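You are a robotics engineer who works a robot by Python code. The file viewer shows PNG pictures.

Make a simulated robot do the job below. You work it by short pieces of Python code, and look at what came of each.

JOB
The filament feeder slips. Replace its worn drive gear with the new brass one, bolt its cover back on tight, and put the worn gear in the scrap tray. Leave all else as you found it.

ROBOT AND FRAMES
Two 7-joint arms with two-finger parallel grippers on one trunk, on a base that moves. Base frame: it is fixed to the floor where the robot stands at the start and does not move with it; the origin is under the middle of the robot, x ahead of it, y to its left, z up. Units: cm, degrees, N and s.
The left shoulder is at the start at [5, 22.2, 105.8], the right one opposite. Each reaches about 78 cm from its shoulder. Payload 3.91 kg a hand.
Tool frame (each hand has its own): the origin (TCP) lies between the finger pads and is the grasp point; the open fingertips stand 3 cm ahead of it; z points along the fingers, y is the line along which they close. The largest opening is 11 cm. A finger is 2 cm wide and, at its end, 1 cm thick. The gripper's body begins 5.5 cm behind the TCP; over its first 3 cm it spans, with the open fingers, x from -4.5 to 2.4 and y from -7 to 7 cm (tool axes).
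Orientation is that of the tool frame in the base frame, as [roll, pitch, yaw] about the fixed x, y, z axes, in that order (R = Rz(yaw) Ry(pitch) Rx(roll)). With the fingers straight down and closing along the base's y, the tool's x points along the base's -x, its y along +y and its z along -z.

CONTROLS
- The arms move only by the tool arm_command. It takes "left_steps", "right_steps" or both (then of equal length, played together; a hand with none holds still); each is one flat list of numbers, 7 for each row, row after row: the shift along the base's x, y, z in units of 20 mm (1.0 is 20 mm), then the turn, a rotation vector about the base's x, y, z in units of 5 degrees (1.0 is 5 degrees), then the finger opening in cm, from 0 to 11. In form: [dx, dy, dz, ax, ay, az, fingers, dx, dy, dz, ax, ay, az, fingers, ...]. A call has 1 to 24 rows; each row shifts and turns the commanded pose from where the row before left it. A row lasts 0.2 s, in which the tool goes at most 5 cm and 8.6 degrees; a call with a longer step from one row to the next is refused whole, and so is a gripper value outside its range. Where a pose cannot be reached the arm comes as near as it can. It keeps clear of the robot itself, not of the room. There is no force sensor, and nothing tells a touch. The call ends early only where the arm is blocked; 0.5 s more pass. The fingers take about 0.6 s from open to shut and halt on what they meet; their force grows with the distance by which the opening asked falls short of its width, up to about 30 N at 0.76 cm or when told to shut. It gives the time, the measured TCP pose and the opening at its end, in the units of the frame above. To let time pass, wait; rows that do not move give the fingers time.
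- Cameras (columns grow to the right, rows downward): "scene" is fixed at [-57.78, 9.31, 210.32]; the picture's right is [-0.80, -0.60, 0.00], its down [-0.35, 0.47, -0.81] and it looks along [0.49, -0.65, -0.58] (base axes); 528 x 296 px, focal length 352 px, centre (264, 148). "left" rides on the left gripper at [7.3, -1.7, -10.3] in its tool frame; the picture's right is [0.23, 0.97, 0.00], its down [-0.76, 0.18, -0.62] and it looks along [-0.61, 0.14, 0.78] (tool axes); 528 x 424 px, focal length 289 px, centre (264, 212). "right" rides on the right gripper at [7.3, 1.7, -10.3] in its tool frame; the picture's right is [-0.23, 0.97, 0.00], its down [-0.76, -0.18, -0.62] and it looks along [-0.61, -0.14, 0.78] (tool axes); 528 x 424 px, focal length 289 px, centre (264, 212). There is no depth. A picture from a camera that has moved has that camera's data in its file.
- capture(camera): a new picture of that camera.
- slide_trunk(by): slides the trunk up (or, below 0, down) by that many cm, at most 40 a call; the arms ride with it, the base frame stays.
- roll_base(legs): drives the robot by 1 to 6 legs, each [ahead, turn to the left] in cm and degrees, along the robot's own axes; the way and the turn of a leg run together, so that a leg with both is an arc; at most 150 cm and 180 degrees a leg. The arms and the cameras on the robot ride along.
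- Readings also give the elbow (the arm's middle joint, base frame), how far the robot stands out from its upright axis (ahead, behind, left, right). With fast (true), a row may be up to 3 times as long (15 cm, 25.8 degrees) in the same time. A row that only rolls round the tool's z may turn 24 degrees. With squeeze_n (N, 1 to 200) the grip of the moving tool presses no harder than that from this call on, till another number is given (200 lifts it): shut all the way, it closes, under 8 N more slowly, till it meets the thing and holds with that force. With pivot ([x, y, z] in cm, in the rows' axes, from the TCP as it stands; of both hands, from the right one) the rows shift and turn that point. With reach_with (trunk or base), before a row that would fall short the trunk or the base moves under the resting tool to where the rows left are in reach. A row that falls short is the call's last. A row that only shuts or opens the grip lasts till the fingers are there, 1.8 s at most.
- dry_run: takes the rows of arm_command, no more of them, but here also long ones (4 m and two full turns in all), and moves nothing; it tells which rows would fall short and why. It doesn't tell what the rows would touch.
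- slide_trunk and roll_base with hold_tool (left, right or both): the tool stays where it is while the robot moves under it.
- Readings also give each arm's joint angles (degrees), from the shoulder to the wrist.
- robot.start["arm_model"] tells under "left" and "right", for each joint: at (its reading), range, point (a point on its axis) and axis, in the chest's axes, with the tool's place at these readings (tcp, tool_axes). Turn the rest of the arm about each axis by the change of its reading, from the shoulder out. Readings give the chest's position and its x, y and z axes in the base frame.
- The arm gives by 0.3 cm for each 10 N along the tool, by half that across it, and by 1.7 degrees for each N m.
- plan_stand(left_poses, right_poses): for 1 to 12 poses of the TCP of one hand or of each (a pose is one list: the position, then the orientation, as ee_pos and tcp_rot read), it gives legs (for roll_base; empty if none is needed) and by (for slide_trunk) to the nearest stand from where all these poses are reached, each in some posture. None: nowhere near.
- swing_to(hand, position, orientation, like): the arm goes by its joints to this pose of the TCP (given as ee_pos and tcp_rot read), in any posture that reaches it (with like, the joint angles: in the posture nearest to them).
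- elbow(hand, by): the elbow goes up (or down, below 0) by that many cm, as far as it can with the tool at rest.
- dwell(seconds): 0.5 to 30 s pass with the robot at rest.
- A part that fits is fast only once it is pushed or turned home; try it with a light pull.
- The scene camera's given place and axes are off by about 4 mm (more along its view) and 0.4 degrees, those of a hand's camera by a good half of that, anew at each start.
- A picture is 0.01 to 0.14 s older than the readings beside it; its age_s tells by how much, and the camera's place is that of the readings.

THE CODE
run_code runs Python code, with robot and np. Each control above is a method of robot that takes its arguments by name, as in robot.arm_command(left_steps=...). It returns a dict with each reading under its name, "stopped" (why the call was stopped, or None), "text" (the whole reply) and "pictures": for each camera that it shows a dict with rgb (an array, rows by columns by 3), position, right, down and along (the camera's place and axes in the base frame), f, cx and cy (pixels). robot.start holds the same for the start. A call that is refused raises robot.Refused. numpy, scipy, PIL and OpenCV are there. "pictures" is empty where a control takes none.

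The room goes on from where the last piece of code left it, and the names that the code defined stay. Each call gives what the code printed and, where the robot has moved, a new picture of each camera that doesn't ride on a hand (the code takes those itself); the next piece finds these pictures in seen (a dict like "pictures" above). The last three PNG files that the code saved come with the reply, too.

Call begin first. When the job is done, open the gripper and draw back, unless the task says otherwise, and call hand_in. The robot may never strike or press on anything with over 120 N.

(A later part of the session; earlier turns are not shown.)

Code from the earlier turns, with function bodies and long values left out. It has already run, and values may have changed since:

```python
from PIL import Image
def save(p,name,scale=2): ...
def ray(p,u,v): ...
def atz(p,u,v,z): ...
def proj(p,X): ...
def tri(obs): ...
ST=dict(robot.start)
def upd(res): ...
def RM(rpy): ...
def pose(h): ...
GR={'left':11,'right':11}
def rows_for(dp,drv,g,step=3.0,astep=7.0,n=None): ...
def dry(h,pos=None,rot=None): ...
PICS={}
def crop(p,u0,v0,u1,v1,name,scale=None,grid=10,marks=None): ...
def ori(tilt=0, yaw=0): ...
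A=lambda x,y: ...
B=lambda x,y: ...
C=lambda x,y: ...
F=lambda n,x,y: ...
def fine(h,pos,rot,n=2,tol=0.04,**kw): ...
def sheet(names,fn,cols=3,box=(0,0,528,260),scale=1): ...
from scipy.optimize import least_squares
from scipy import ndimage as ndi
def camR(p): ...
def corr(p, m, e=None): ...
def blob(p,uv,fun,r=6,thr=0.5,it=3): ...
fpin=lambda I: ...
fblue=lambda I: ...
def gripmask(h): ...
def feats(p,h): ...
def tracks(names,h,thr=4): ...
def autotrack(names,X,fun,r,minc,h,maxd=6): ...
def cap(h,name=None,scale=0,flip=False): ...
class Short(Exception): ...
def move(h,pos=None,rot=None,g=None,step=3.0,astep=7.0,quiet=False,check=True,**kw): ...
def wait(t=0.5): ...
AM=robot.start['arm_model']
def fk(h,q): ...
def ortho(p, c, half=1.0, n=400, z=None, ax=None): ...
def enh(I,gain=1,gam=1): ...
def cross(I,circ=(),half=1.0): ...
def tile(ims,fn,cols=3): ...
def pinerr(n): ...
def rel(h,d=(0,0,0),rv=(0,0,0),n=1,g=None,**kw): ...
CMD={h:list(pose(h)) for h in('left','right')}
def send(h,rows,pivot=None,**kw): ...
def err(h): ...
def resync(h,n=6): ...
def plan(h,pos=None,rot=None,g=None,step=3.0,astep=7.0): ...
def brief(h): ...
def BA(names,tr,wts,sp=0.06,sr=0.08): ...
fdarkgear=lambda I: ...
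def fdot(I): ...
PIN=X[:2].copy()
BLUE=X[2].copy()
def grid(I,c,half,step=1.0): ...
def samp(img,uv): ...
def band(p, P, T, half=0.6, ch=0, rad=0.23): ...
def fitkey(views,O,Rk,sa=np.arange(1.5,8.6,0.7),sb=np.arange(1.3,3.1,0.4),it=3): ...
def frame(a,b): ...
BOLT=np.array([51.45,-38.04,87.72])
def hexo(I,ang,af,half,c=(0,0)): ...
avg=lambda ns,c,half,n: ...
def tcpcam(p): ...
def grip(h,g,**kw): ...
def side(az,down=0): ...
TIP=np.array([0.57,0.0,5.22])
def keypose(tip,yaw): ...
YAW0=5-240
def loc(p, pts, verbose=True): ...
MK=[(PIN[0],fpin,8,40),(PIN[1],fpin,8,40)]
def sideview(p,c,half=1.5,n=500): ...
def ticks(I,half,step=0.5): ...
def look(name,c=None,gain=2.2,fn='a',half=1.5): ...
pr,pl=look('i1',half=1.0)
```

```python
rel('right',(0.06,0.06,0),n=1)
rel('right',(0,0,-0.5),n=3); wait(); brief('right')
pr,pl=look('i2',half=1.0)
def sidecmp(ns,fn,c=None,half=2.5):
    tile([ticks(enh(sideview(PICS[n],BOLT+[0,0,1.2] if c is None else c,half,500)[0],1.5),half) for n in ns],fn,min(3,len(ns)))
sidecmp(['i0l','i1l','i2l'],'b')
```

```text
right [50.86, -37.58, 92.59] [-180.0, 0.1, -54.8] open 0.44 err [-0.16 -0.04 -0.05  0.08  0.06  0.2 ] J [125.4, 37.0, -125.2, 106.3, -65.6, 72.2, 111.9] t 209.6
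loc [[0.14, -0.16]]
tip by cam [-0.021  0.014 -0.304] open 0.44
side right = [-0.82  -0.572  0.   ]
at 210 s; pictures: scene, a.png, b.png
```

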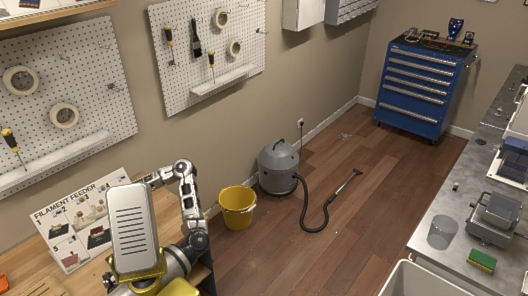

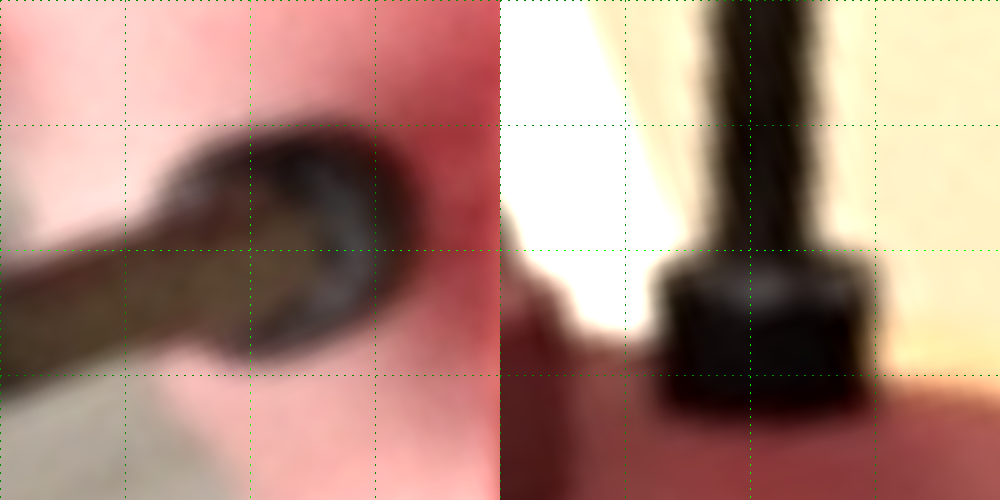

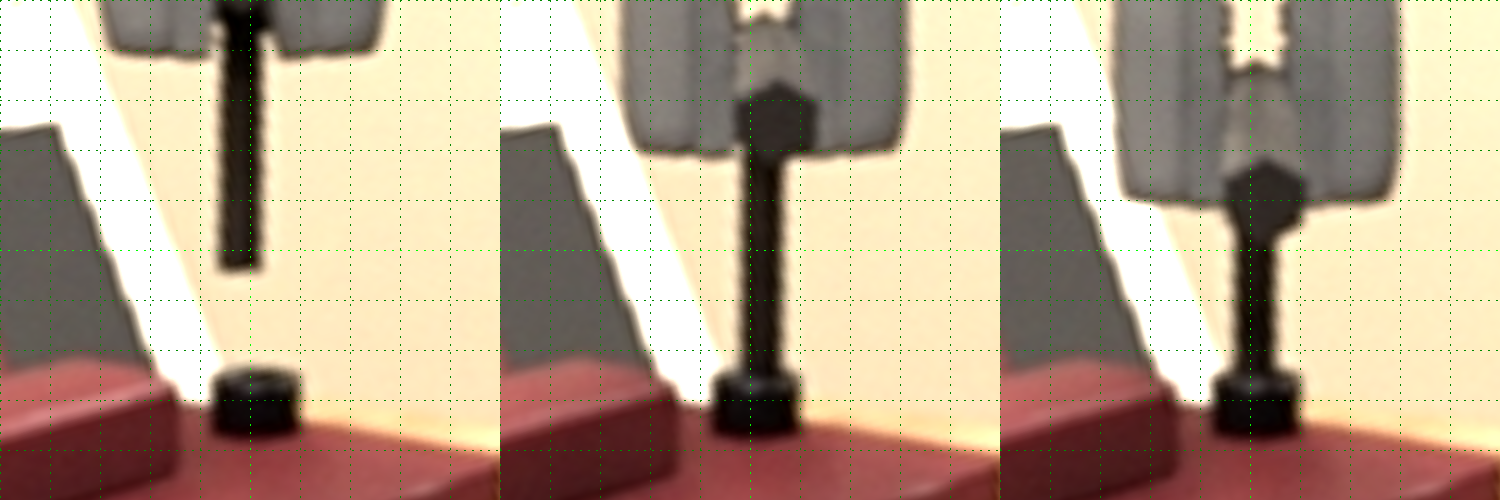

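```python
rel('right',(0,0,-0.15),n=1); wait(); brief('right'); cap('left','i3l')
def turn(deg,dz=0,astep=4,h='right',tip=None):
    pv=CMD[h][1].apply(TIP if tip is None else tip); n=int(np.ceil(abs(deg)/astep))
    return send(h,rows_for((0,0,dz),(0,0,deg),GR[h],n=n),pivot=pv)
turn(6,astep=2); wait(); brief('right'); cap('left','i4l')
turn(6,astep=2); wait(); brief('right'); cap('left','i5l')
sidecmp(['i3l','i4l','i5l'],'b')
```

```text
right [50.88, -37.56, 92.58] [179.9, 0.0, -54.8] open 0.44 err [-0.14 -0.02  0.09 -0.06  0.08  0.2 ] J [125.3, 36.8, -125.1, 106.1, -65.6, 72.3, 111.9] t 210.5
right [50.81, -37.6, 92.58] [180.0, -0.2, -49.0] open 0.44 err [-0.17 -0.02  0.09 -0.15 -0.13 -0.  ] J [124.8, 37.3, -124.4, 106.5, -66.3, 72.7, 106.5] t 212.0
right [50.82, -37.56, 92.61] [-179.9, -0.1, -43.1] open 0.44 err [-0.11  0.06  0.12  0.   -0.14 -0.1 ] J [124.3, 38.0, -123.6, 106.8, -66.9, 73.0, 100.8] t 213.4
at 213 s; pictures: scene, b.png
```

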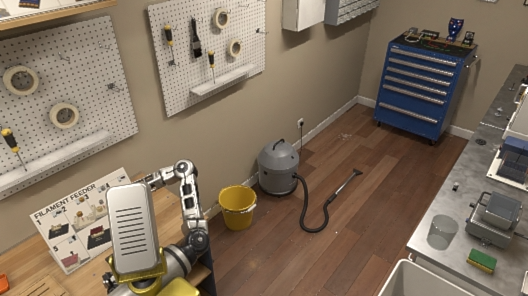

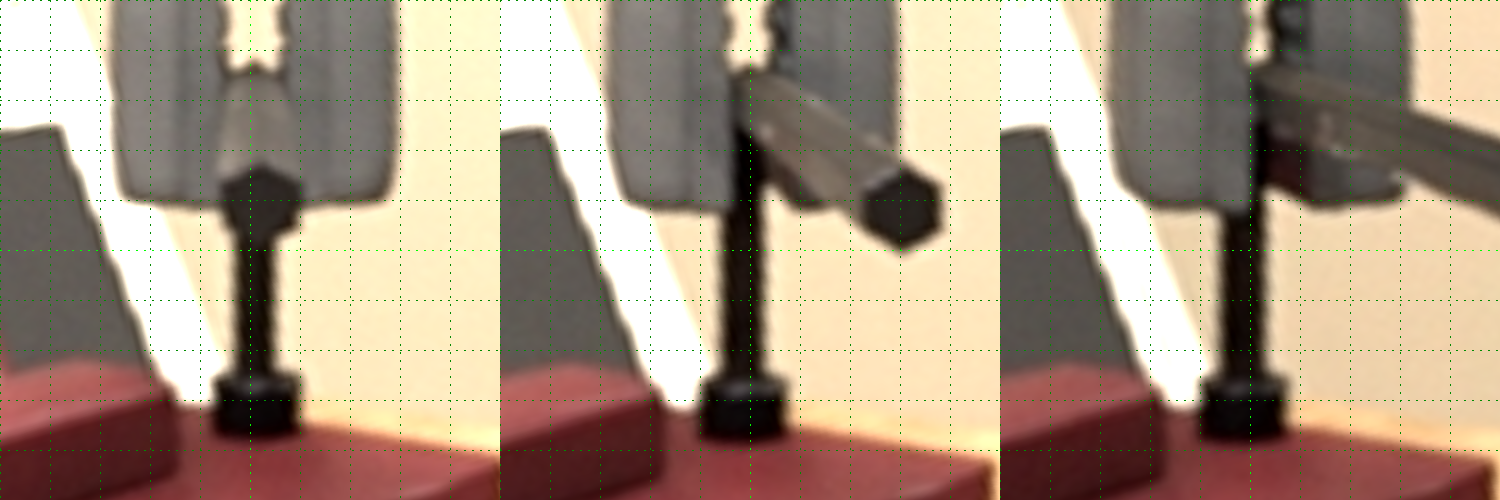

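```python
LFIX={k:PICS['i3l'][k] for k in('position','right','down','along')}
def capl(n):
    p=cap('left',n); p.update(LFIX); return p
for k in range(6):
    turn(6,astep=3); wait(); brief('right')
    if ST['right_opening']>0.55: break
capl('i6l'); sidecmp(['i3l','i6l'],'b')
pr,pl=look('i7',half=1.0); save(pr,'c.png',2)
```

```text
right [50.84, -37.58, 92.62] [-180.0, 0.0, -37.0] open 0.44 err [-0.05  0.09  0.13  0.   -0.   -0.  ] J [123.6, 38.5, -122.7, 106.8, -67.2, 73.7, 94.8] t 214.7
right [50.81, -37.61, 92.63] [179.8, 0.0, -30.9] open 0.44 err [-0.05  0.11  0.14 -0.17  0.1   0.1 ] J [123.1, 38.6, -122.0, 106.7, -67.7, 74.5, 89.1] t 215.9
right [50.74, -37.75, 92.52] [-179.9, -0.3, -24.9] open 0.44 err [-0.09  0.02  0.03 -0.04 -0.31  0.1 ] J [123.7, 38.8, -122.5, 107.2, -67.7, 73.9, 83.0] t 217.2
right [50.73, -37.77, 92.52] [179.7, -0.2, -19.2] open 0.44 err [-0.08  0.05  0.03 -0.35 -0.09 -0.2 ] J [123.1, 38.8, -121.8, 107.1, -68.2, 74.6, 77.7] t 218.3
right [50.69, -37.96, 92.52] [179.9, -0.1, -13.2] open 0.44 err [-0.1  -0.08  0.03 -0.12 -0.07 -0.2 ] J [122.5, 39.4, -121.0, 107.2, -68.6, 75.1, 71.6] t 219.4
right [50.6, -37.98, 92.52] [179.9, 0.1, -7.1] open 0.44 err [-0.18 -0.04  0.03 -0.09  0.11 -0.1 ] J [121.8, 39.8, -120.2, 107.1, -68.9, 75.7, 65.5] t 220.6
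loc [[-0.03, -0.09], [-0.03, -0.1]]
tip by cam [-0.04   0.034 -0.325] open 0.44
side right = [-0.821 -0.57   0.   ]
at 221 s; pictures: scene, b.png, a.png, c.png
```

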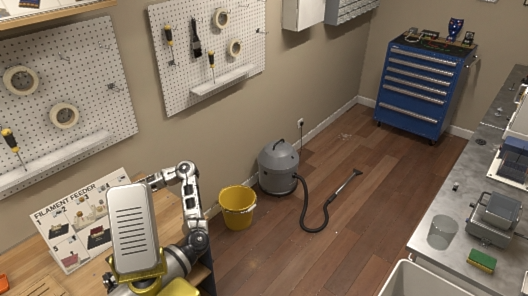

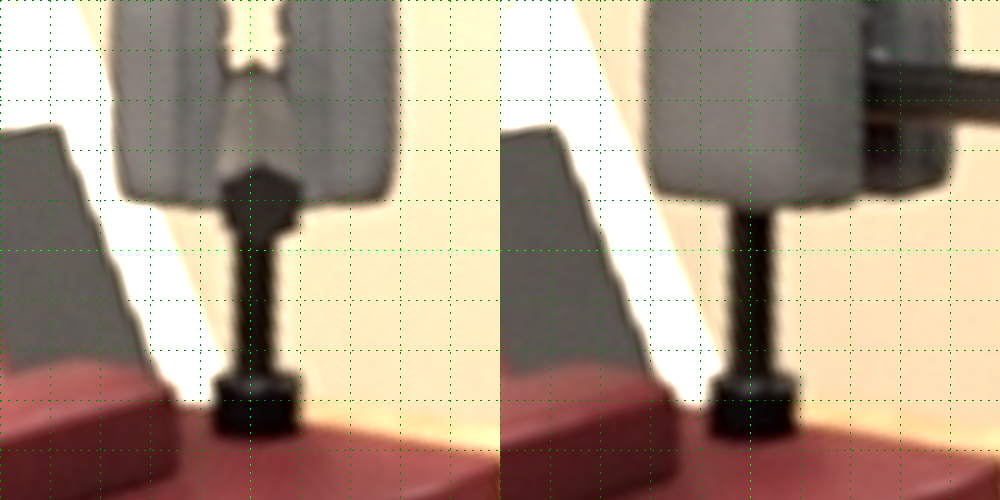

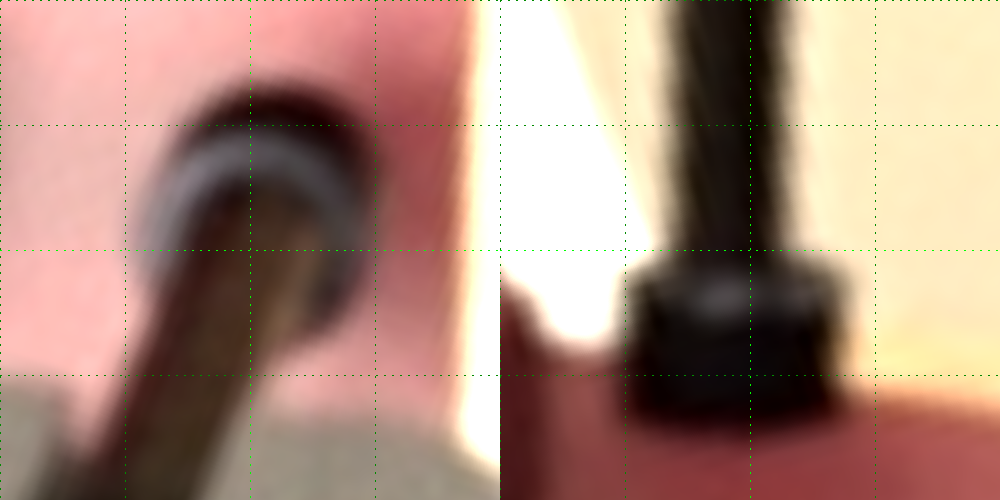

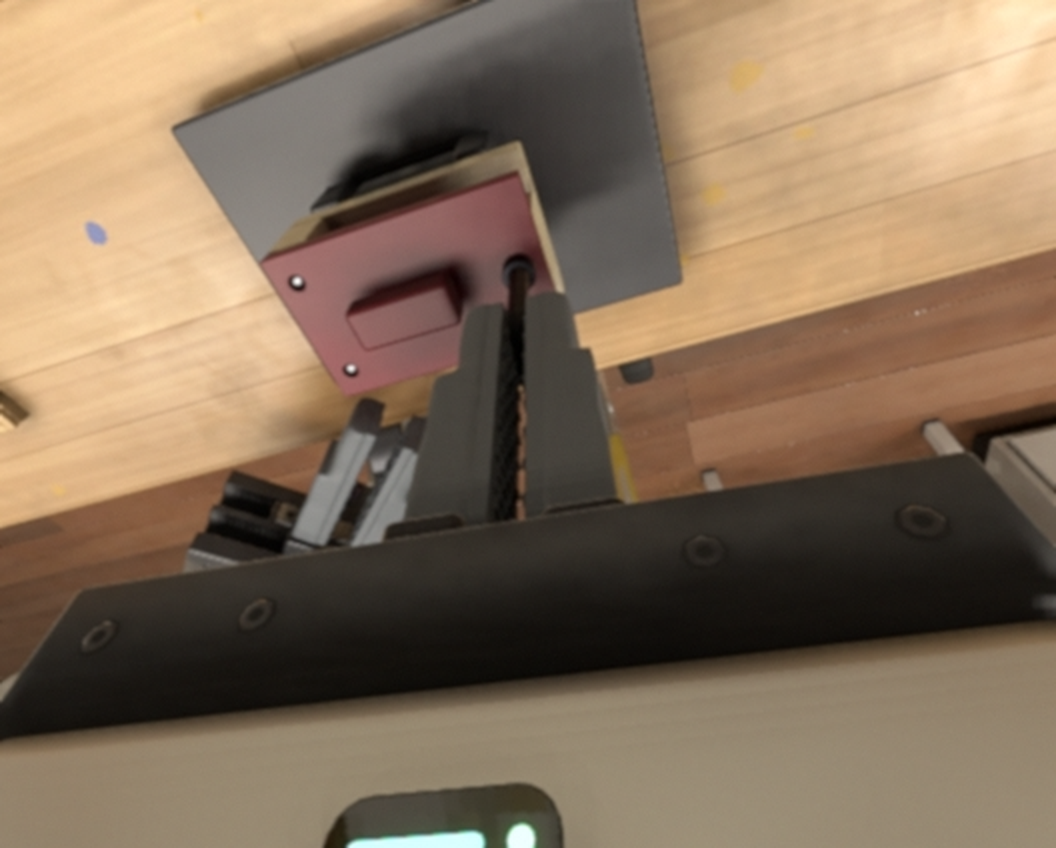

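```python
def tipcam():
    pr=loc(cap('right','tt'),MK,verbose=False); T,R=tcpcam(pr); return T+R.apply(TIP)-BOLT
for k in range(4):
    turn(48,dz=0.01,astep=6); wait(); brief('right'); print(tipcam()); capl('j%d'%k)
    if ST['right_opening']>0.55: break
sidecmp(['i3l','j1','j3'],'b',c=BOLT,half=1.0)
```

```text
right [50.87, -38.6, 92.61] [-179.9, 0.2, 41.1] open 0.44 err [-0.05 -0.22  0.11 -0.06  0.22  0.1 ] J [118.2, 41.9, -115.4, 106.7, -71.4, 79.2, 17.6] t 223.0
[-0.081  0.027 -0.378]
right [51.31, -38.69, 92.7] [179.7, 0.2, 89.1] open 0.44 err [-0.03 -0.11  0.19 -0.2  -0.3   0.1 ] J [114.5, 43.0, -111.1, 106.1, -74.3, 81.8, -29.9] t 225.4
[-0.026 -0.016 -0.343]
right [51.81, -38.51, 92.68] [179.8, 0.2, 137.0] open 0.44 err [ 0.04 -0.11  0.16  0.01 -0.28  0.  ] J [111.6, 43.1, -107.3, 104.7, -75.5, 83.9, -78.1] t 227.9
[ 0.021 -0.005 -0.279]
right [52.06, -37.93, 92.71] [-179.9, -0.1, -174.9] open 0.44 err [ 0.14  0.03  0.18 -0.11  0.09  0.1 ] J [108.7, 42.5, -103.7, 103.9, -76.9, 86.0, -125.3] t 230.4
[-0.012 -0.024 -0.162]
at 230 s; pictures: scene, b.png
```

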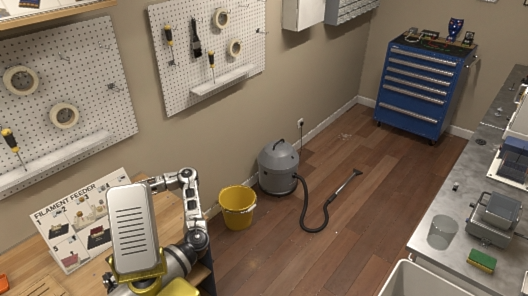

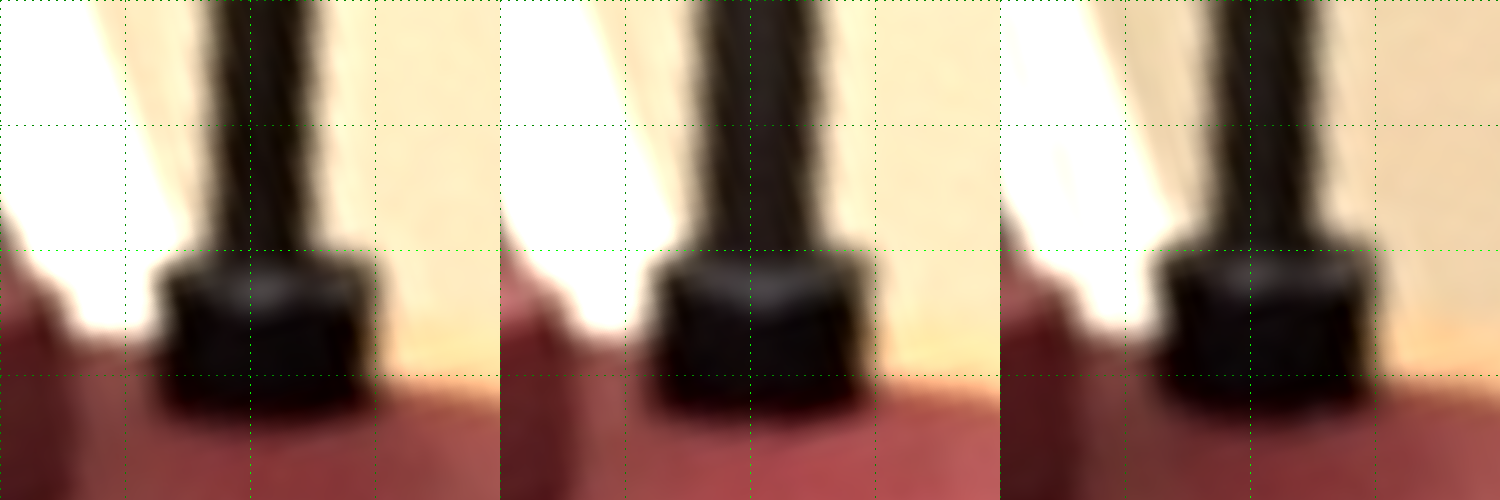

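```python
MK=[(PIN[0],fpin,8,40),(PIN[1],fpin,8,40)]
def loc2(p):
    # x,y fix from pins (if seen) and the blue speck
    ds=[];ws=[]
    for X_,fun,r_,minc,w in [(PIN[0],fpin,8,40,1),(PIN[1],fpin,8,40,1),(BLUE,fblue,9,70,0.4)]:
        uv=proj(p,X_)
        if not(10<uv[0]<518 and 10<uv[1]<240): continue
        b=blob(p,uv,fun,r_)
        if b and b[2]>minc and np.hypot(b[0]-uv[0],b[1]-uv[1])<6 and (fun is fblue or b[3]<40): ds.append(X_-atz(p,b[0],b[1],X_[2])); ws.append(w)
    q=dict(p)
    if ds: q['position']=p['position']+np.average(ds,0,ws)
    q['nmarks']=len(ds); return q
def tipcam(n='tt'):
    pr=loc2(cap('right',n)); PICS[n]=pr; T,R=tcpcam(pr); return T+R.apply(TIP)-BOLT,pr['nmarks']
turn(33,astep=6); turn(-3); wait(); brief('right'); TURNED=270
rel('right',(0,0,1.1),n=3); wait(); brief('right'); print(tipcam())
turn(-300,astep=8); wait(); brief('right'); print(tipcam('m0r')); capl('m0l')
def show(n,rise,half=1.0,fn='a'):
    c=BOLT+[0,0,rise]; return [ticks(enh(ortho(PICS[n+'r'],c,half,400),2.2),half),ticks(enh(sideview(PICS[n+'l'],c,half,400)[0],1.5),half)]
tile(show('m0',0.06),'a',2); save(PICS['m0r'],'b.png',2)
```

```text
right [51.9, -37.69, 92.72] [180.0, 0.1, -145.2] open 0.44 err [ 0.08 -0.01  0.19  0.06 -0.08 -0.2 ] J [107.3, 42.5, -101.8, 104.3, -77.8, 86.8, -154.4] t 232.9
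right [51.79, -37.6, 93.57] [179.9, -0.1, -145.1] open 0.44 err [-0.03  0.08 -0.06  0.02  0.14 -0.1 ] J [108.0, 42.3, -101.2, 104.0, -76.9, 88.0, -154.4] t 234.3
(array([-0.118, -0.006,  0.647]), 3)
right [51.3, -37.47, 93.47] [-179.8, -0.2, -84.7] open 0.44 err [-0.   -0.03 -0.16 -0.18 -0.22  0.3 ] J [127.9, 35.6, -127.0, 105.5, -63.3, 71.6, 140.5] t 243.2
(array([-0.042, -0.001,  0.636]), 0)
at 243 s; pictures: scene, a.png, b.png
```

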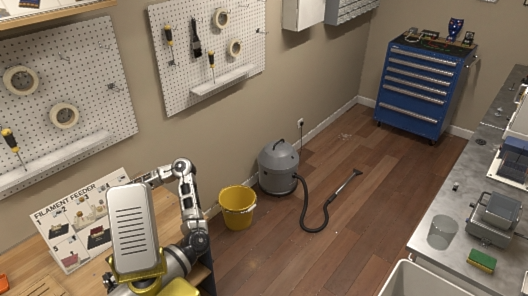

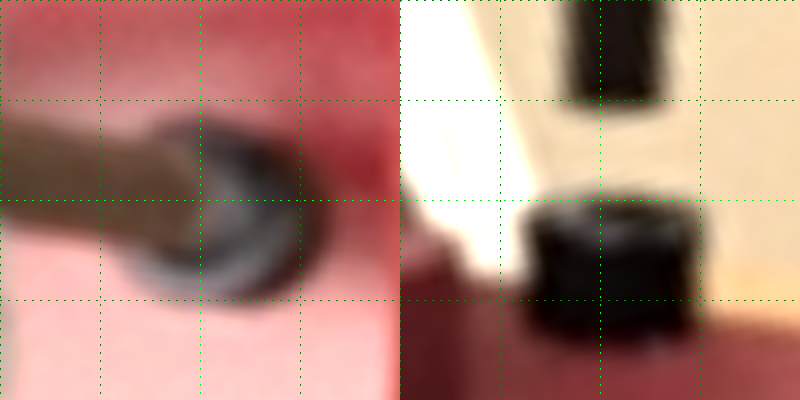

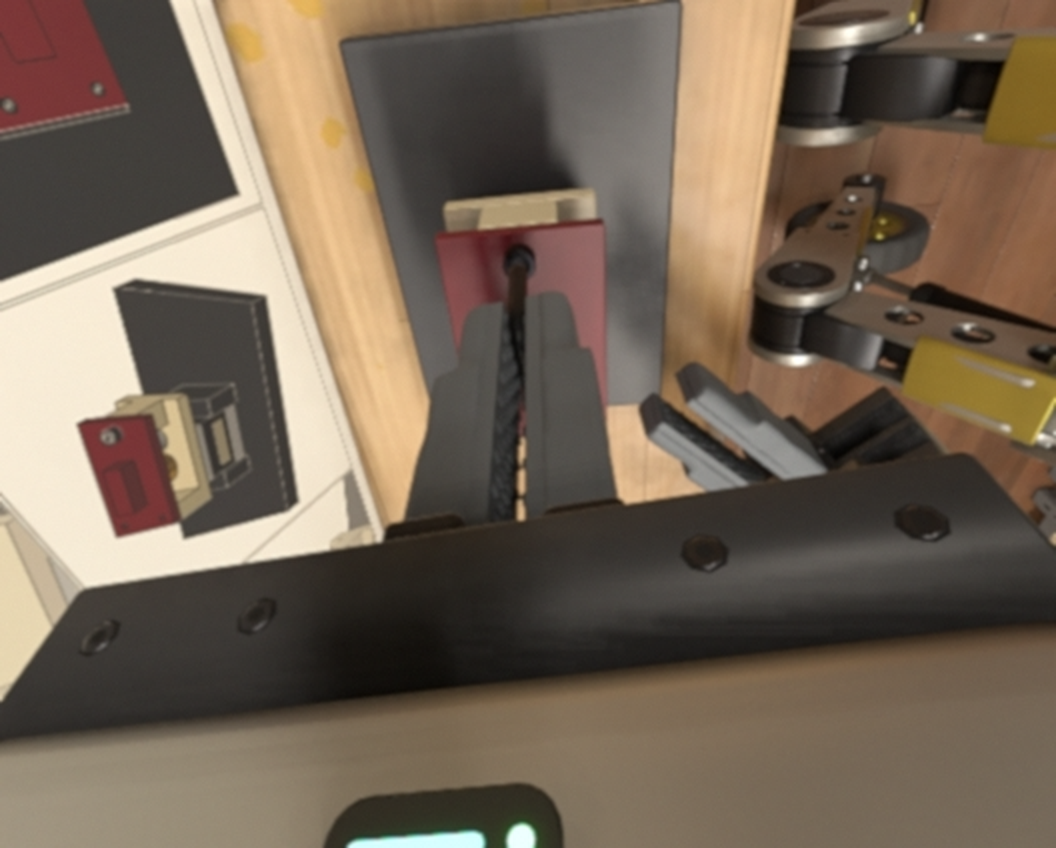

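```python
def edge1(pr,th,rising):
    for i in range(1,len(pr)):
        if (pr[i]>=th>pr[i-1]) if rising else (pr[i]<=th<pr[i-1]): return i-1+(th-pr[i-1])/(pr[i]-pr[i-1])+0.5
    return np.nan
def sidemeas(p,rise,lat0=0.07):
    I,ex=sideview(p,BOLT+[0,0,1.0],2.0,400); G=I[...,0]; Z=lambda r_:1.0+(200-r_)/100; row=lambda z:int(200-(z-1.0)*100)
    pr=G[row(rise+1.35):row(rise+1.05)].mean(0)[150:260]; th=(pr.min()+np.median(pr[-15:]))/2
    i0=pr.argmin(); l_=i0+1-edge1(pr[i0::-1],th,True); r_=i0+edge1(pr[i0:],th,True); kc=150+(l_+r_)/2
    col=G[row(rise+1.2):,int(kc)-6:int(kc)+7].mean(1); tipz=Z(row(rise+1.2)+edge1(col,th,True))
    cb=200+int(100*(lat0+0.33)); r0=row(rise+0.45); col=G[r0:,cb-3:cb+4].mean(1); topz=Z(r0+edge1(col,(col[0]+40)/2,False))
    cf=200+int(100*(lat0+0.75)); r0=row(rise+0.8); col=G[r0::-1,cf-5:cf+6].mean(1); fz=Z(r0+1-edge1(col,col[0]*0.75,False))
    return dict(lat=(kc-200)/100-lat0,tip=tipz,top=topz,fing=fz),ex
for n,r_ in [('i0l',0),('i1l',0),('i2l',0),('i3l',0),('j3',0.05),('m0l',0.06)]:
    PICS[n].update(LFIX); print(n,{k:round(float(v),3) for k,v in sidemeas(PICS[n],r_)[0].items()})
def redmap(p,c=(51.5,-38,87.2),half=3.2,n=320):
    I=ortho(p,c,half,n); S=I.sum(2)+30; return np.clip(((I[...,0]-I[...,1])/S-0.12)/0.12,0,1).astype(np.float32)
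REF=redmap(PICS['m0r']); RMASK=np.zeros((320,320),np.uint8); RMASK[5:315,150:260]=1; RMASK[115:205,100:190]=0
def topshift(p,ref=None,mask=None):
    ref=REF if ref is None else ref; mask=RMASK if mask is None else mask
    cur=ndi.gaussian_filter(redmap(p),2); rf=ndi.gaussian_filter(ref,2); yy,xx=np.nonzero(mask)
    f=lambda d:ndi.map_coordinates(cur,[yy+d[0],xx+d[1]],order=1)-rf[yy,xx]
    s_=least_squares(f,[0.3,0.3],diff_step=None,loss='soft_l1',f_scale=0.3); return -s_.x/50   # where the cover appears, relative to the reference (x,y)
Image.fromarray((np.hstack([REF,REF*RMASK])*255).astype(np.uint8)).save('c.png')
TIPREF=(lambda T,R:T+R.apply(TIP)-BOLT)(*tcpcam(PICS['m0r']))
def offset(n):
    p=cap('right',n+'r'); T,R=tcpcam(p); t=T+R.apply(TIP)-BOLT
    return t[:2]-TIPREF[:2]-topshift(p)
print(offset('m1'))
rise=0.06
sm,ex=sidemeas(capl('m1l'),rise); gap=sm['tip']-sm['top']+0.1; print(sm,gap)
rel('right',(0,0,-(gap+0.45)),n=4); wait(); brief('right')
sm2,ex=sidemeas(capl('m2l'),rise); print(sm2,'depth',sm['fing']-sm2['fing']-gap, offset('m2'))
tile(show('m2',rise),'a',2)
```

```text
i0l {'lat': -0.137, 'tip': 0.987, 'top': -0.013, 'fing': nan}
i1l {'lat': 0.083, 'tip': nan, 'top': -0.006, 'fing': 2.107}
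i2l {'lat': 0.012, 'tip': nan, 'top': -0.008, 'fing': 1.629}
i3l {'lat': -0.018, 'tip': nan, 'top': -0.018, 'fing': 1.622}
j3 {'lat': -0.009, 'tip': nan, 'top': 0.04, 'fing': 2.048}
m0l {'lat': 0.01, 'tip': 0.502, 'top': 0.043, 'fing': 2.639}
[ 0. -0.]
{'lat': np.float64(0.010237693786621094), 'tip': np.float32(0.50216186), 'top': np.float32(0.042734087), 'fing': np.float32(2.639436)} 0.5594278
right [51.31, -37.34, 92.71] [-179.5, -0.1, -84.6] open 0.44 err [ 0.01  0.1   0.09 -0.05 -0.51  0.4 ] J [127.1, 35.7, -127.5, 106.1, -64.4, 70.3, 141.1] t 244.7
{'lat': np.float64(0.019784955978393554), 'tip': nan, 'top': np.float32(0.06179899), 'fing': np.float32(1.7428474)} depth 0.33716077 [0.023 0.067]
at 245 s; pictures: scene, c.png, a.png
```

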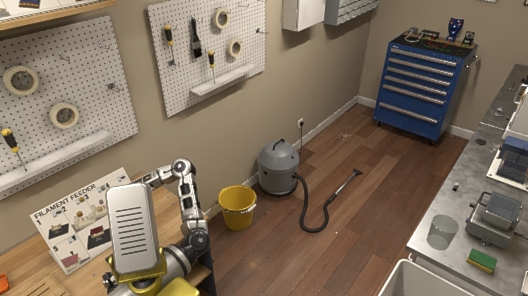

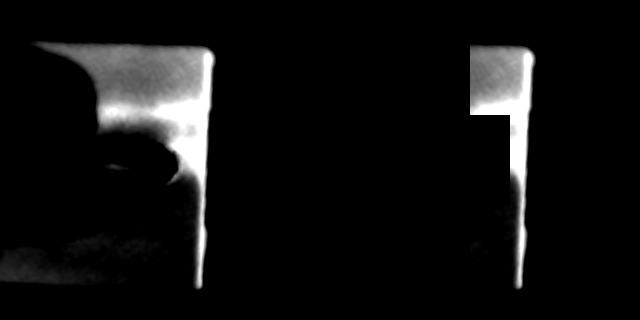

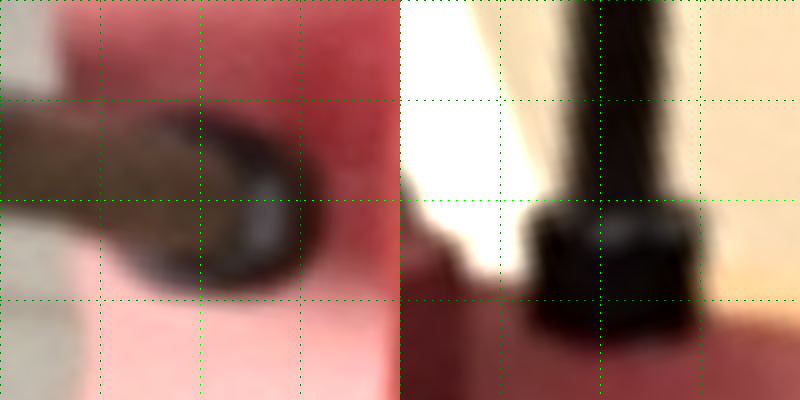

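```python
def redmap(p,c=(51.5,-38,87.2),half=3.2,n=320):
    I=ortho(p,c,half,n); S=I.sum(2)+30; return np.clip(((I[...,0]-I[...,1])/S-0.05)/0.05,0,1).astype(np.float32)
REF=redmap(PICS['m0r'])
fl=lambda d:{k:round(float(v),3) for k,v in d.items()}
def unturn():
    global rise,TURNED
    for k in range(3):
        turn(101,dz=0.022,astep=7)
        t,nm=tipcam()
        if ST['right_opening']>0.52 or abs(err('right')[5])>1.5: brief('right'); raise Short('resistance')
    turn(-3); wait(); TURNED+=300
    rel('right',(0,0,1.05),n=3); wait()
    sm,_=sidemeas(capl('u'),rise+0.06); rise=sm['top']+0.012; print('turned',TURNED,'rise',round(rise,3),fl(sm),tipcam()[0])
def reinsert():
    turn(-300,astep=8); wait()
    for k in range(4):
        o=offset('m1'); sm,ex=sidemeas(capl('m1l'),rise)
        o=o+ex[:2]*(sm['lat']-0.01-o@ex[:2])*0.7
        print(' offset',o,fl(sm))
        if np.linalg.norm(o)<0.055: break
        if np.linalg.norm(o)>0.5: raise Short('far')
        rel('right',(-o[0],-o[1],0)); wait()
    gap=sm['tip']-sm['top']+0.1
    if not 0.25<gap<1.0: raise Short('gap')
    rel('right',(0,0,-(gap+0.42)),n=4); wait()
    sm2,ex=sidemeas(capl('m2l'),rise); depth=sm['fing']-sm2['fing']-gap; print(' depth',round(float(depth),3),fl(sm2),err('right').round(2))
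    if not depth>0.26: raise Short('not seated')
unturn()
for k in range(2):
    reinsert(); unturn()
tile([ticks(enh(sideview(PICS[n],BOLT,1.5,400)[0],1.5),1.5) for n in('m2l','u')],'a',2)
```

```text
turned 570 rise 0.127 {'lat': 0.103, 'tip': 0.627, 'top': 0.115, 'fing': nan} [-0.199 -0.012  0.854]
 offset [-0.072  0.049] {'lat': 0.041, 'tip': 0.6, 'top': 0.114, 'fing': 2.745}
 offset [0.025 0.013] {'lat': -0.021, 'tip': 0.613, 'top': 0.126, 'fing': 2.753}
 depth 0.317 {'lat': -0.021, 'tip': nan, 'top': 0.124, 'fing': 1.85} [-0.1   0.1   0.07 -0.4  -0.04  0.2 ]
turned 870 rise 0.21 {'lat': 0.011, 'tip': 0.681, 'top': 0.198, 'fing': nan} [0.012 0.004 0.761]
 offset [ 0.107 -0.004] {'lat': -0.073, 'tip': 0.675, 'top': 0.205, 'fing': 2.821}
 offset [-0.048  0.023] {'lat': 0.043, 'tip': 0.636, 'top': 0.204, 'fing': 2.783}
 depth 0.33 {'lat': 0.013, 'tip': nan, 'top': 0.214, 'fing': 1.92} [ 0.03  0.06 -0.   -0.15 -0.52  0.3 ]
turned 1170 rise 0.231 {'lat': 0.172, 'tip': 0.729, 'top': 0.219, 'fing': nan} [-0.178  0.067  0.742]
at 305 s; pictures: scene, a.png
```

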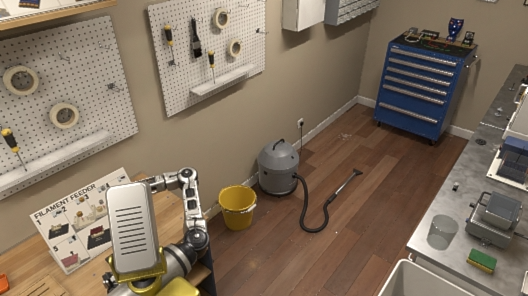

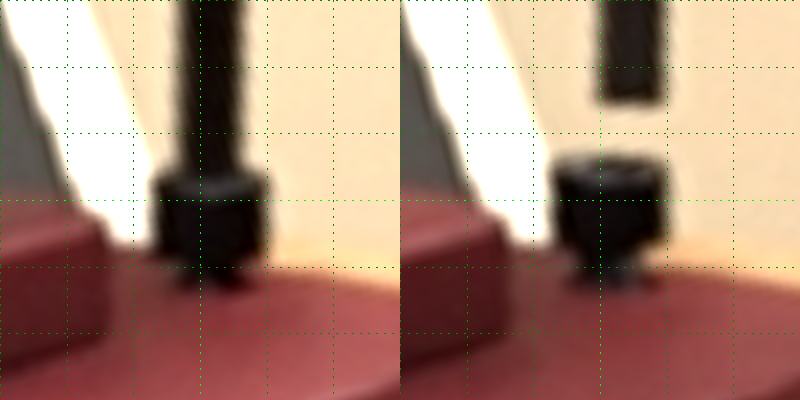

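```python
cap('right','m3r'); capl('m3l')
tile([ticks(enh(sideview(PICS[n],BOLT,0.8,500)[0],1.6),0.8,0.25) for n in('m0l','m2l','m3l')],'a',3)
tile([ticks(enh(ortho(loc2(PICS['m3r']),BOLT+[0,0,0.28],1,500),2.5),1)],'b',1)
```

```text
at 305 s; pictures: a.png, b.png
```

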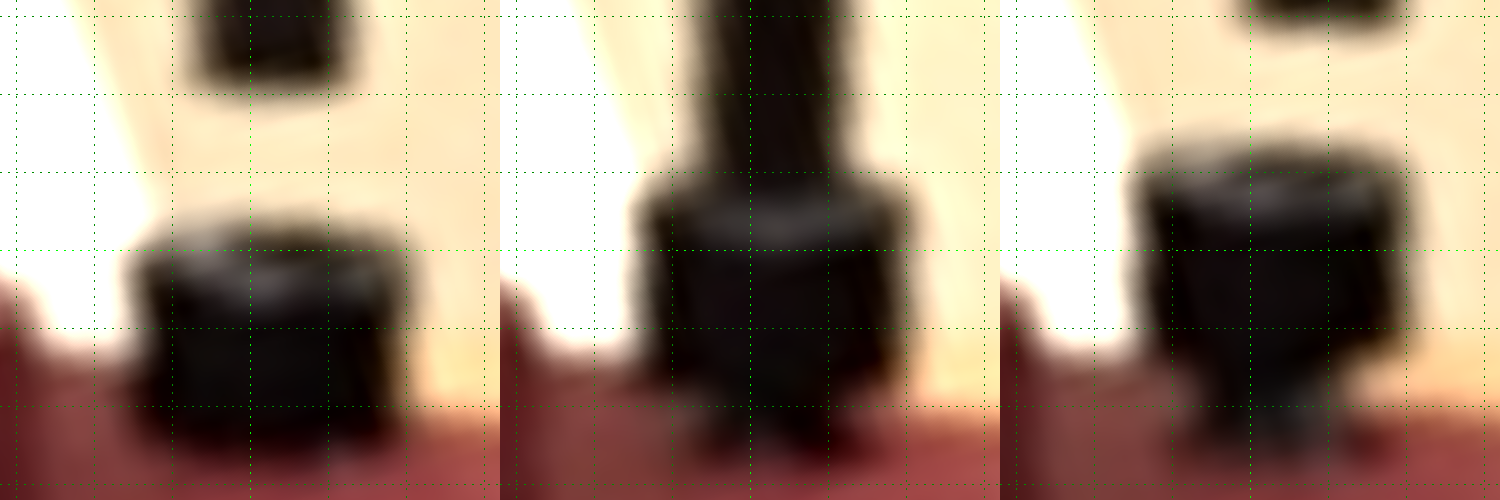

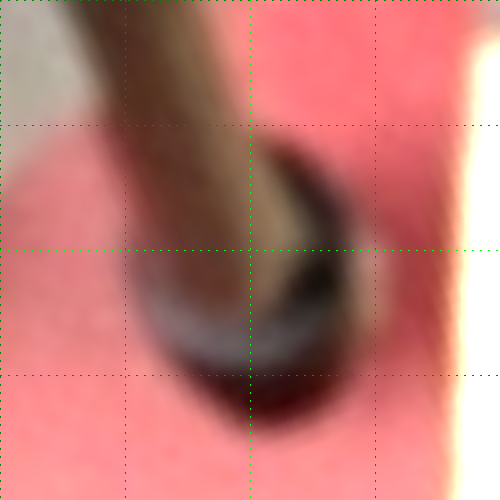

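```python
def bolttop(p,guess):
    I,ex=sideview(p,BOLT+[0,0,1.0],2.0,400); G=I[...,0]; r0=int(200-(guess+0.22-1.0)*100); cb=200+40
    col=G[r0:,cb-3:cb+4].mean(1); return 1.0+(200-(r0+edge1(col,(col[:12].max()+40)/2,False)))/100+0.012
print(bolttop(PICS['m3l'],0.31))
def unturn():
    global rise,TURNED
    for k in range(3):
        turn(101,dz=0.028,astep=7)
        if ST['right_opening']>0.52 or abs(err('right')[5])>1.5: brief('right'); raise Short('resistance')
    turn(-3); wait(); TURNED+=300
    rel('right',(0,0,1.1),n=3); wait()
    rise=bolttop(capl('u%d'%TURNED),rise+0.07); print('turned',TURNED,'rise',round(rise,3),tipcam()[0])
rise=0.32
for k in range(2):
    reinsert(); unturn()
tile([ticks(enh(sideview(PICS[n],BOLT,1.2,400)[0],1.5),1.2) for n in('m3l','u1470','u1770')],'a',3)
```

```text
0.3095772
 offset [-0.148 -0.06 ] {'lat': 0.162, 'tip': 0.747, 'top': 0.192, 'fing': 2.862}
 offset [-0.03   0.044] {'lat': 0.011, 'tip': 0.707, 'top': 0.295, 'fing': 2.861}
 depth 0.321 {'lat': -0.004, 'tip': nan, 'top': 0.299, 'fing': 2.028} [-0.11 -0.09 -0.15 -0.18 -0.22  0.3 ]
turned 1470 rise 0.391 [-0.122 -0.089  1.122]
 offset [0.053 0.005] {'lat': -0.038, 'tip': 0.936, 'top': 0.375, 'fing': nan}
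 depth nan {'lat': -0.018, 'tip': -0.976, 'top': 0.379, 'fing': 2.114} [-0.18 -0.09 -0.17  0.01 -0.1   0.5 ]
Traceback (most recent call last):
  File "code49", line 16, in <module>
    reinsert(); unturn()
    ~~~~~~~~^^
  File "code47", line 28, in reinsert
    if not depth>0.26: raise Short('not seated')
                       ^^^^^^^^^^^^^^^^^^^^^^^^^
Short: not seated
at 339 s; pictures: scene
```

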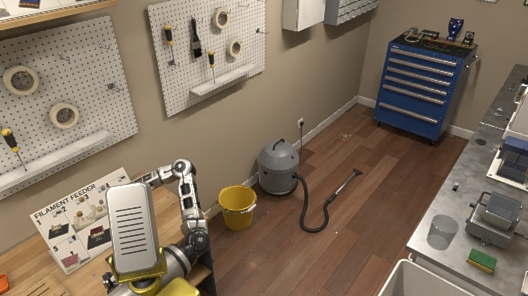

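```python
def reinsert(back=-300):
    if back: turn(back,astep=8); wait()
    for k in range(4):
        o=offset('m1'); sm,ex=sidemeas(capl('m1l'),rise)
        o=o+ex[:2]*(sm['lat']-0.01-o@ex[:2])*0.7
        print(' offset',o,fl(sm))
        if np.linalg.norm(o)<0.055: break
        if np.linalg.norm(o)>0.5: raise Short('far')
        rel('right',(-o[0],-o[1],0)); wait()
    gap=sm['tip']-rise+0.11
    if not 0.25<gap<1.0: raise Short('gap')
    rel('right',(0,0,-(gap+0.42)),n=4); wait()
    sm2,ex=sidemeas(capl('m2l'),rise); d=sm2['fing']-sm2['top']; print(' seat',round(float(d),3),fl(sm2),err('right').round(2))
    if not d<1.81: raise Short('not seated')
unturn(); reinsert(); unturn()
tile([ticks(enh(sideview(PICS[n],BOLT,1.2,400)[0],1.5),1.2) for n in('u1470','u1770','u2070')],'a',3)
```

```text
turned 1770 rise 0.467 [-0.074 -0.038  1.099]
 offset [-0.016  0.033] {'lat': -0.008, 'tip': 0.956, 'top': 0.452, 'fing': nan}
 seat 1.735 {'lat': -0.011, 'tip': nan, 'top': 0.457, 'fing': 2.192} [-0.1   0.03 -0.37 -0.2  -0.02  0.3 ]
turned 2070 rise 0.476 [0.007 0.078 1.135]
at 375 s; pictures: scene, a.png
```

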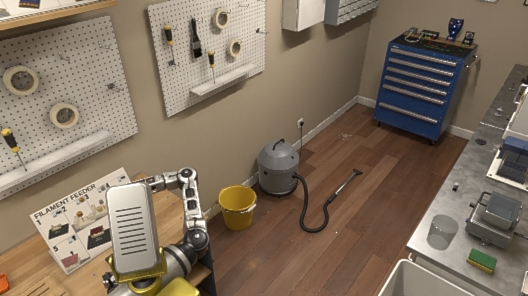

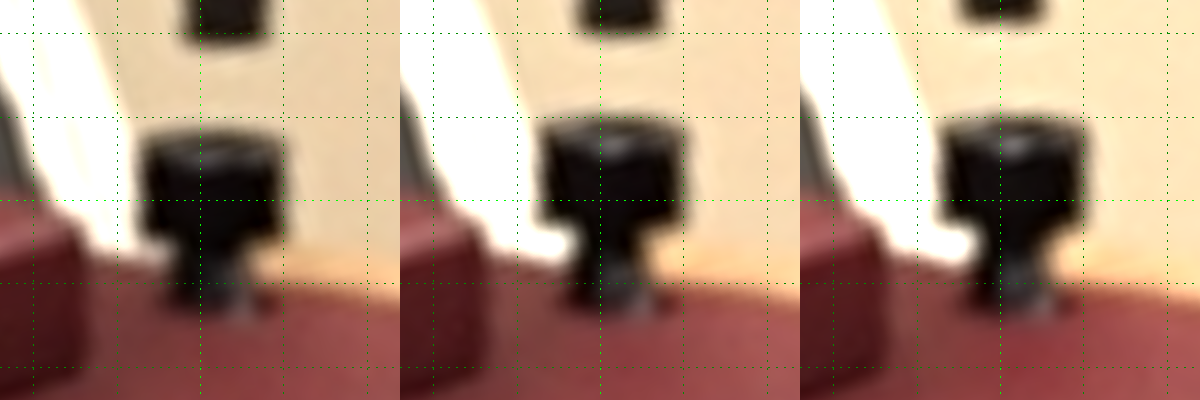

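```python
LSIDE=(CMD['left'][0].copy(),CMD['left'][1]); LSIDE_J=ST['left_joint angles']
rel('right',(0,0,5),n=3); resync('right',3)
move('right',[48,-56,102],ori(0,0))
move('left',[42,-24,92],side(-48,0),step=2)
move('left',[46,-16,98],side(-48,10))
print(ST['left_elbow'])
dry('left',[50,-15,97],ori(0,132)); dry('left',[50,-15,97],ori(0,90)); dry('left',[50,-15,97],ori(0,0))
def ik(h,pos,R,q0):
    rg=np.array(AM[h]['range'])
    def f(q):
        p,Rq,_=fk(h,q); return np.r_[(p-pos)*5,(Rq*R.inv()).as_rotvec(degrees=True)*2,(q-q0)*0.01]
    s_=least_squares(f,np.clip(q0,rg[:,0]+1,rg[:,1]-1),bounds=(rg[:,0],rg[:,1])); return s_.x.round(0),np.abs(s_.fun[:6]).max().round(2)
for P_ in ([50,-15,97],[51.6,-34.6,88],[61.8,0.9,82]):
    print(ik('left',np.array(P_),ori(0,-90),np.array([98,10,-85,85,95,-95,-15.])))
```

```text
resync [-0.104  0.075 -0.46  -0.262  0.142  0.2  ]
right [48.06, -56.28, 102.13] [179.7, 0.0, -180.0] open 0.44 err [ 0.06 -0.28  0.13  0.3   0.    0.  ] J [121.3, 69.5, -99.6, 102.7, -74.5, 106.6, -145.0] t 377.7
left [42.01, -23.89, 91.78] [-14.1, -89.6, 146.0] open 0.93 err [ 0.01  0.11 -0.22 -0.22 -0.33 -0.1 ] J [39.1, 39.9, -81.6, 139.1, -33.9, -44.2, -105.4] t 379.1
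Traceback (most recent call last):
  File "code51", line 6, in <module>
    move('left',[46,-16,98],side(-48,10))
    ~~~~^^^^^^^^^^^^^^^^^^^^^^^^^^^^^^^^^
  File "code18", line 21, in move
    if 'every row is in reach' not in t: raise Short(t)
                                         ^^^^^^^^^^^^^^
Short: left hand would fall short: row 3, 4 (row 3: joint 4 at its end (1 is at the shoulder); short by 2.7 cm and 3.0 degrees; the last pose is in reach with the trunk moved by 5.0 cm; with reach_with the robot looks for a place from which the rows are in reach)
at 379 s; pictures: scene
```

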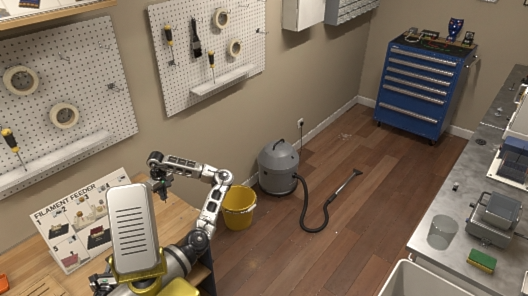

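```python
move('left',[49,-21,97],side(-48,25))
print(ST['left_elbow'])
dry('left',[50,-15,97],ori(0,132)); dry('left',[50,-15,97],ori(0,90)); dry('left',[50,-15,97],ori(0,0))
def ik(h,pos,R,q0):
    rg=np.array(AM[h]['range'])
    def f(q):
        p,Rq,_=fk(h,q); return np.r_[(p-pos)*5,(Rq*R.inv()).as_rotvec(degrees=True)*2,(q-q0)*0.01]
    s_=least_squares(f,np.clip(q0,rg[:,0]+1,rg[:,1]-1),bounds=(rg[:,0],rg[:,1])); return s_.x.round(0),np.abs(s_.fun[:6]).max().round(2)
for P_ in ([50,-15,97],[51.6,-34.6,88],[61.8,0.9,82]):
    print(ik('left',np.array(P_),ori(0,-90),np.array([98,10,-85,85,95,-95,-15.])))
```

```text
left [49.08, -20.84, 96.88] [-179.6, -65.2, -48.5] open 0.93 err [ 0.08  0.16 -0.12 -0.04 -0.26 -0.14] J [78.4, 44.0, -81.5, 135.1, 33.4, -51.1, -121.9] t 380.5
[35.51, 20.36, 101.89]
every row is in reach
left hand would fall short: row 6, 7, 8, 9 (row 6: joint 7 at its end (1 is at the shoulder); short by 0.7 cm and 8.0 degrees; another posture of the arm reaches the last pose; with reach_with the robot looks for a place from which the rows are in reach)
every row is in reach
(array([ 99.,  25., -83.,  98., 100., -99., -15.]), np.float64(0.0))
(array([ 91., -13., -90.,  61.,  91., -90., -16.]), np.float64(0.0))
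(array([ 86.,  36., -93.,  75.,  88., -84., -51.]), np.float64(0.0))
at 380 s; pictures: scene
```

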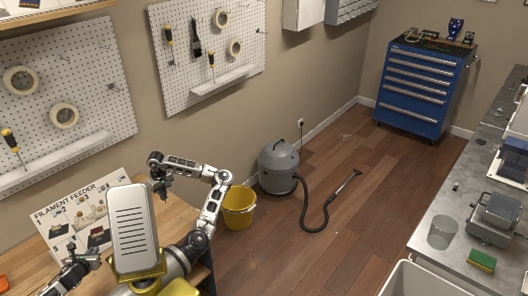

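```python
move('left',[50,-17,97],ori(0,140))
move('left',[50,-20,97],ori(0,268))
FY=np.degrees(np.arctan2(PIN[1][1]-PIN[0][1],PIN[1][0]-PIN[0][0])); print('feeder yaw',FY)
RC=ori(0,-90+FY)
resync('left',2)
move('left',[51.55,-34.6,94],RC,g=3.5); wait()
p=loc2(cap('left','v0')); PICS['v0']=p; print(p['nmarks']); save(p,'a.png',2)
c=[51.55,-35,87.9]
tile([grid(enh(ortho(n,c,2.5,500),1.5),c,2.5,0.5) for n in ('b1','c4','c2','b5','c5','v0')],'b',3)
```

```text
left [49.97, -16.96, 96.8] [179.7, -0.1, -40.2] open 0.93 err [-0.03  0.04 -0.2  -0.29  0.12 -0.2 ] J [101.4, 21.4, -85.9, 96.4, 101.7, -96.9, -144.5] t 383.0
left [50.08, -19.89, 96.84] [179.8, -0.2, 87.9] open 0.93 err [ 0.08  0.11 -0.16  0.19 -0.21 -0.1 ] J [109.7, 15.4, -96.3, 92.2, 108.7, -88.6, -17.0] t 387.2
feeder yaw -1.9620808420085172
resync [ 0.025  0.075 -0.18  -0.051 -0.045 -0.15 ]
left [51.45, -34.6, 94.04] [179.9, -0.2, 87.8] open 3.53 err [-0.1   0.    0.04  0.2  -0.11 -0.24] J [104.0, -14.3, -96.1, 59.1, 106.4, -89.2, -20.0] t 388.9
2
at 389 s; pictures: scene, a.png, b.png
```

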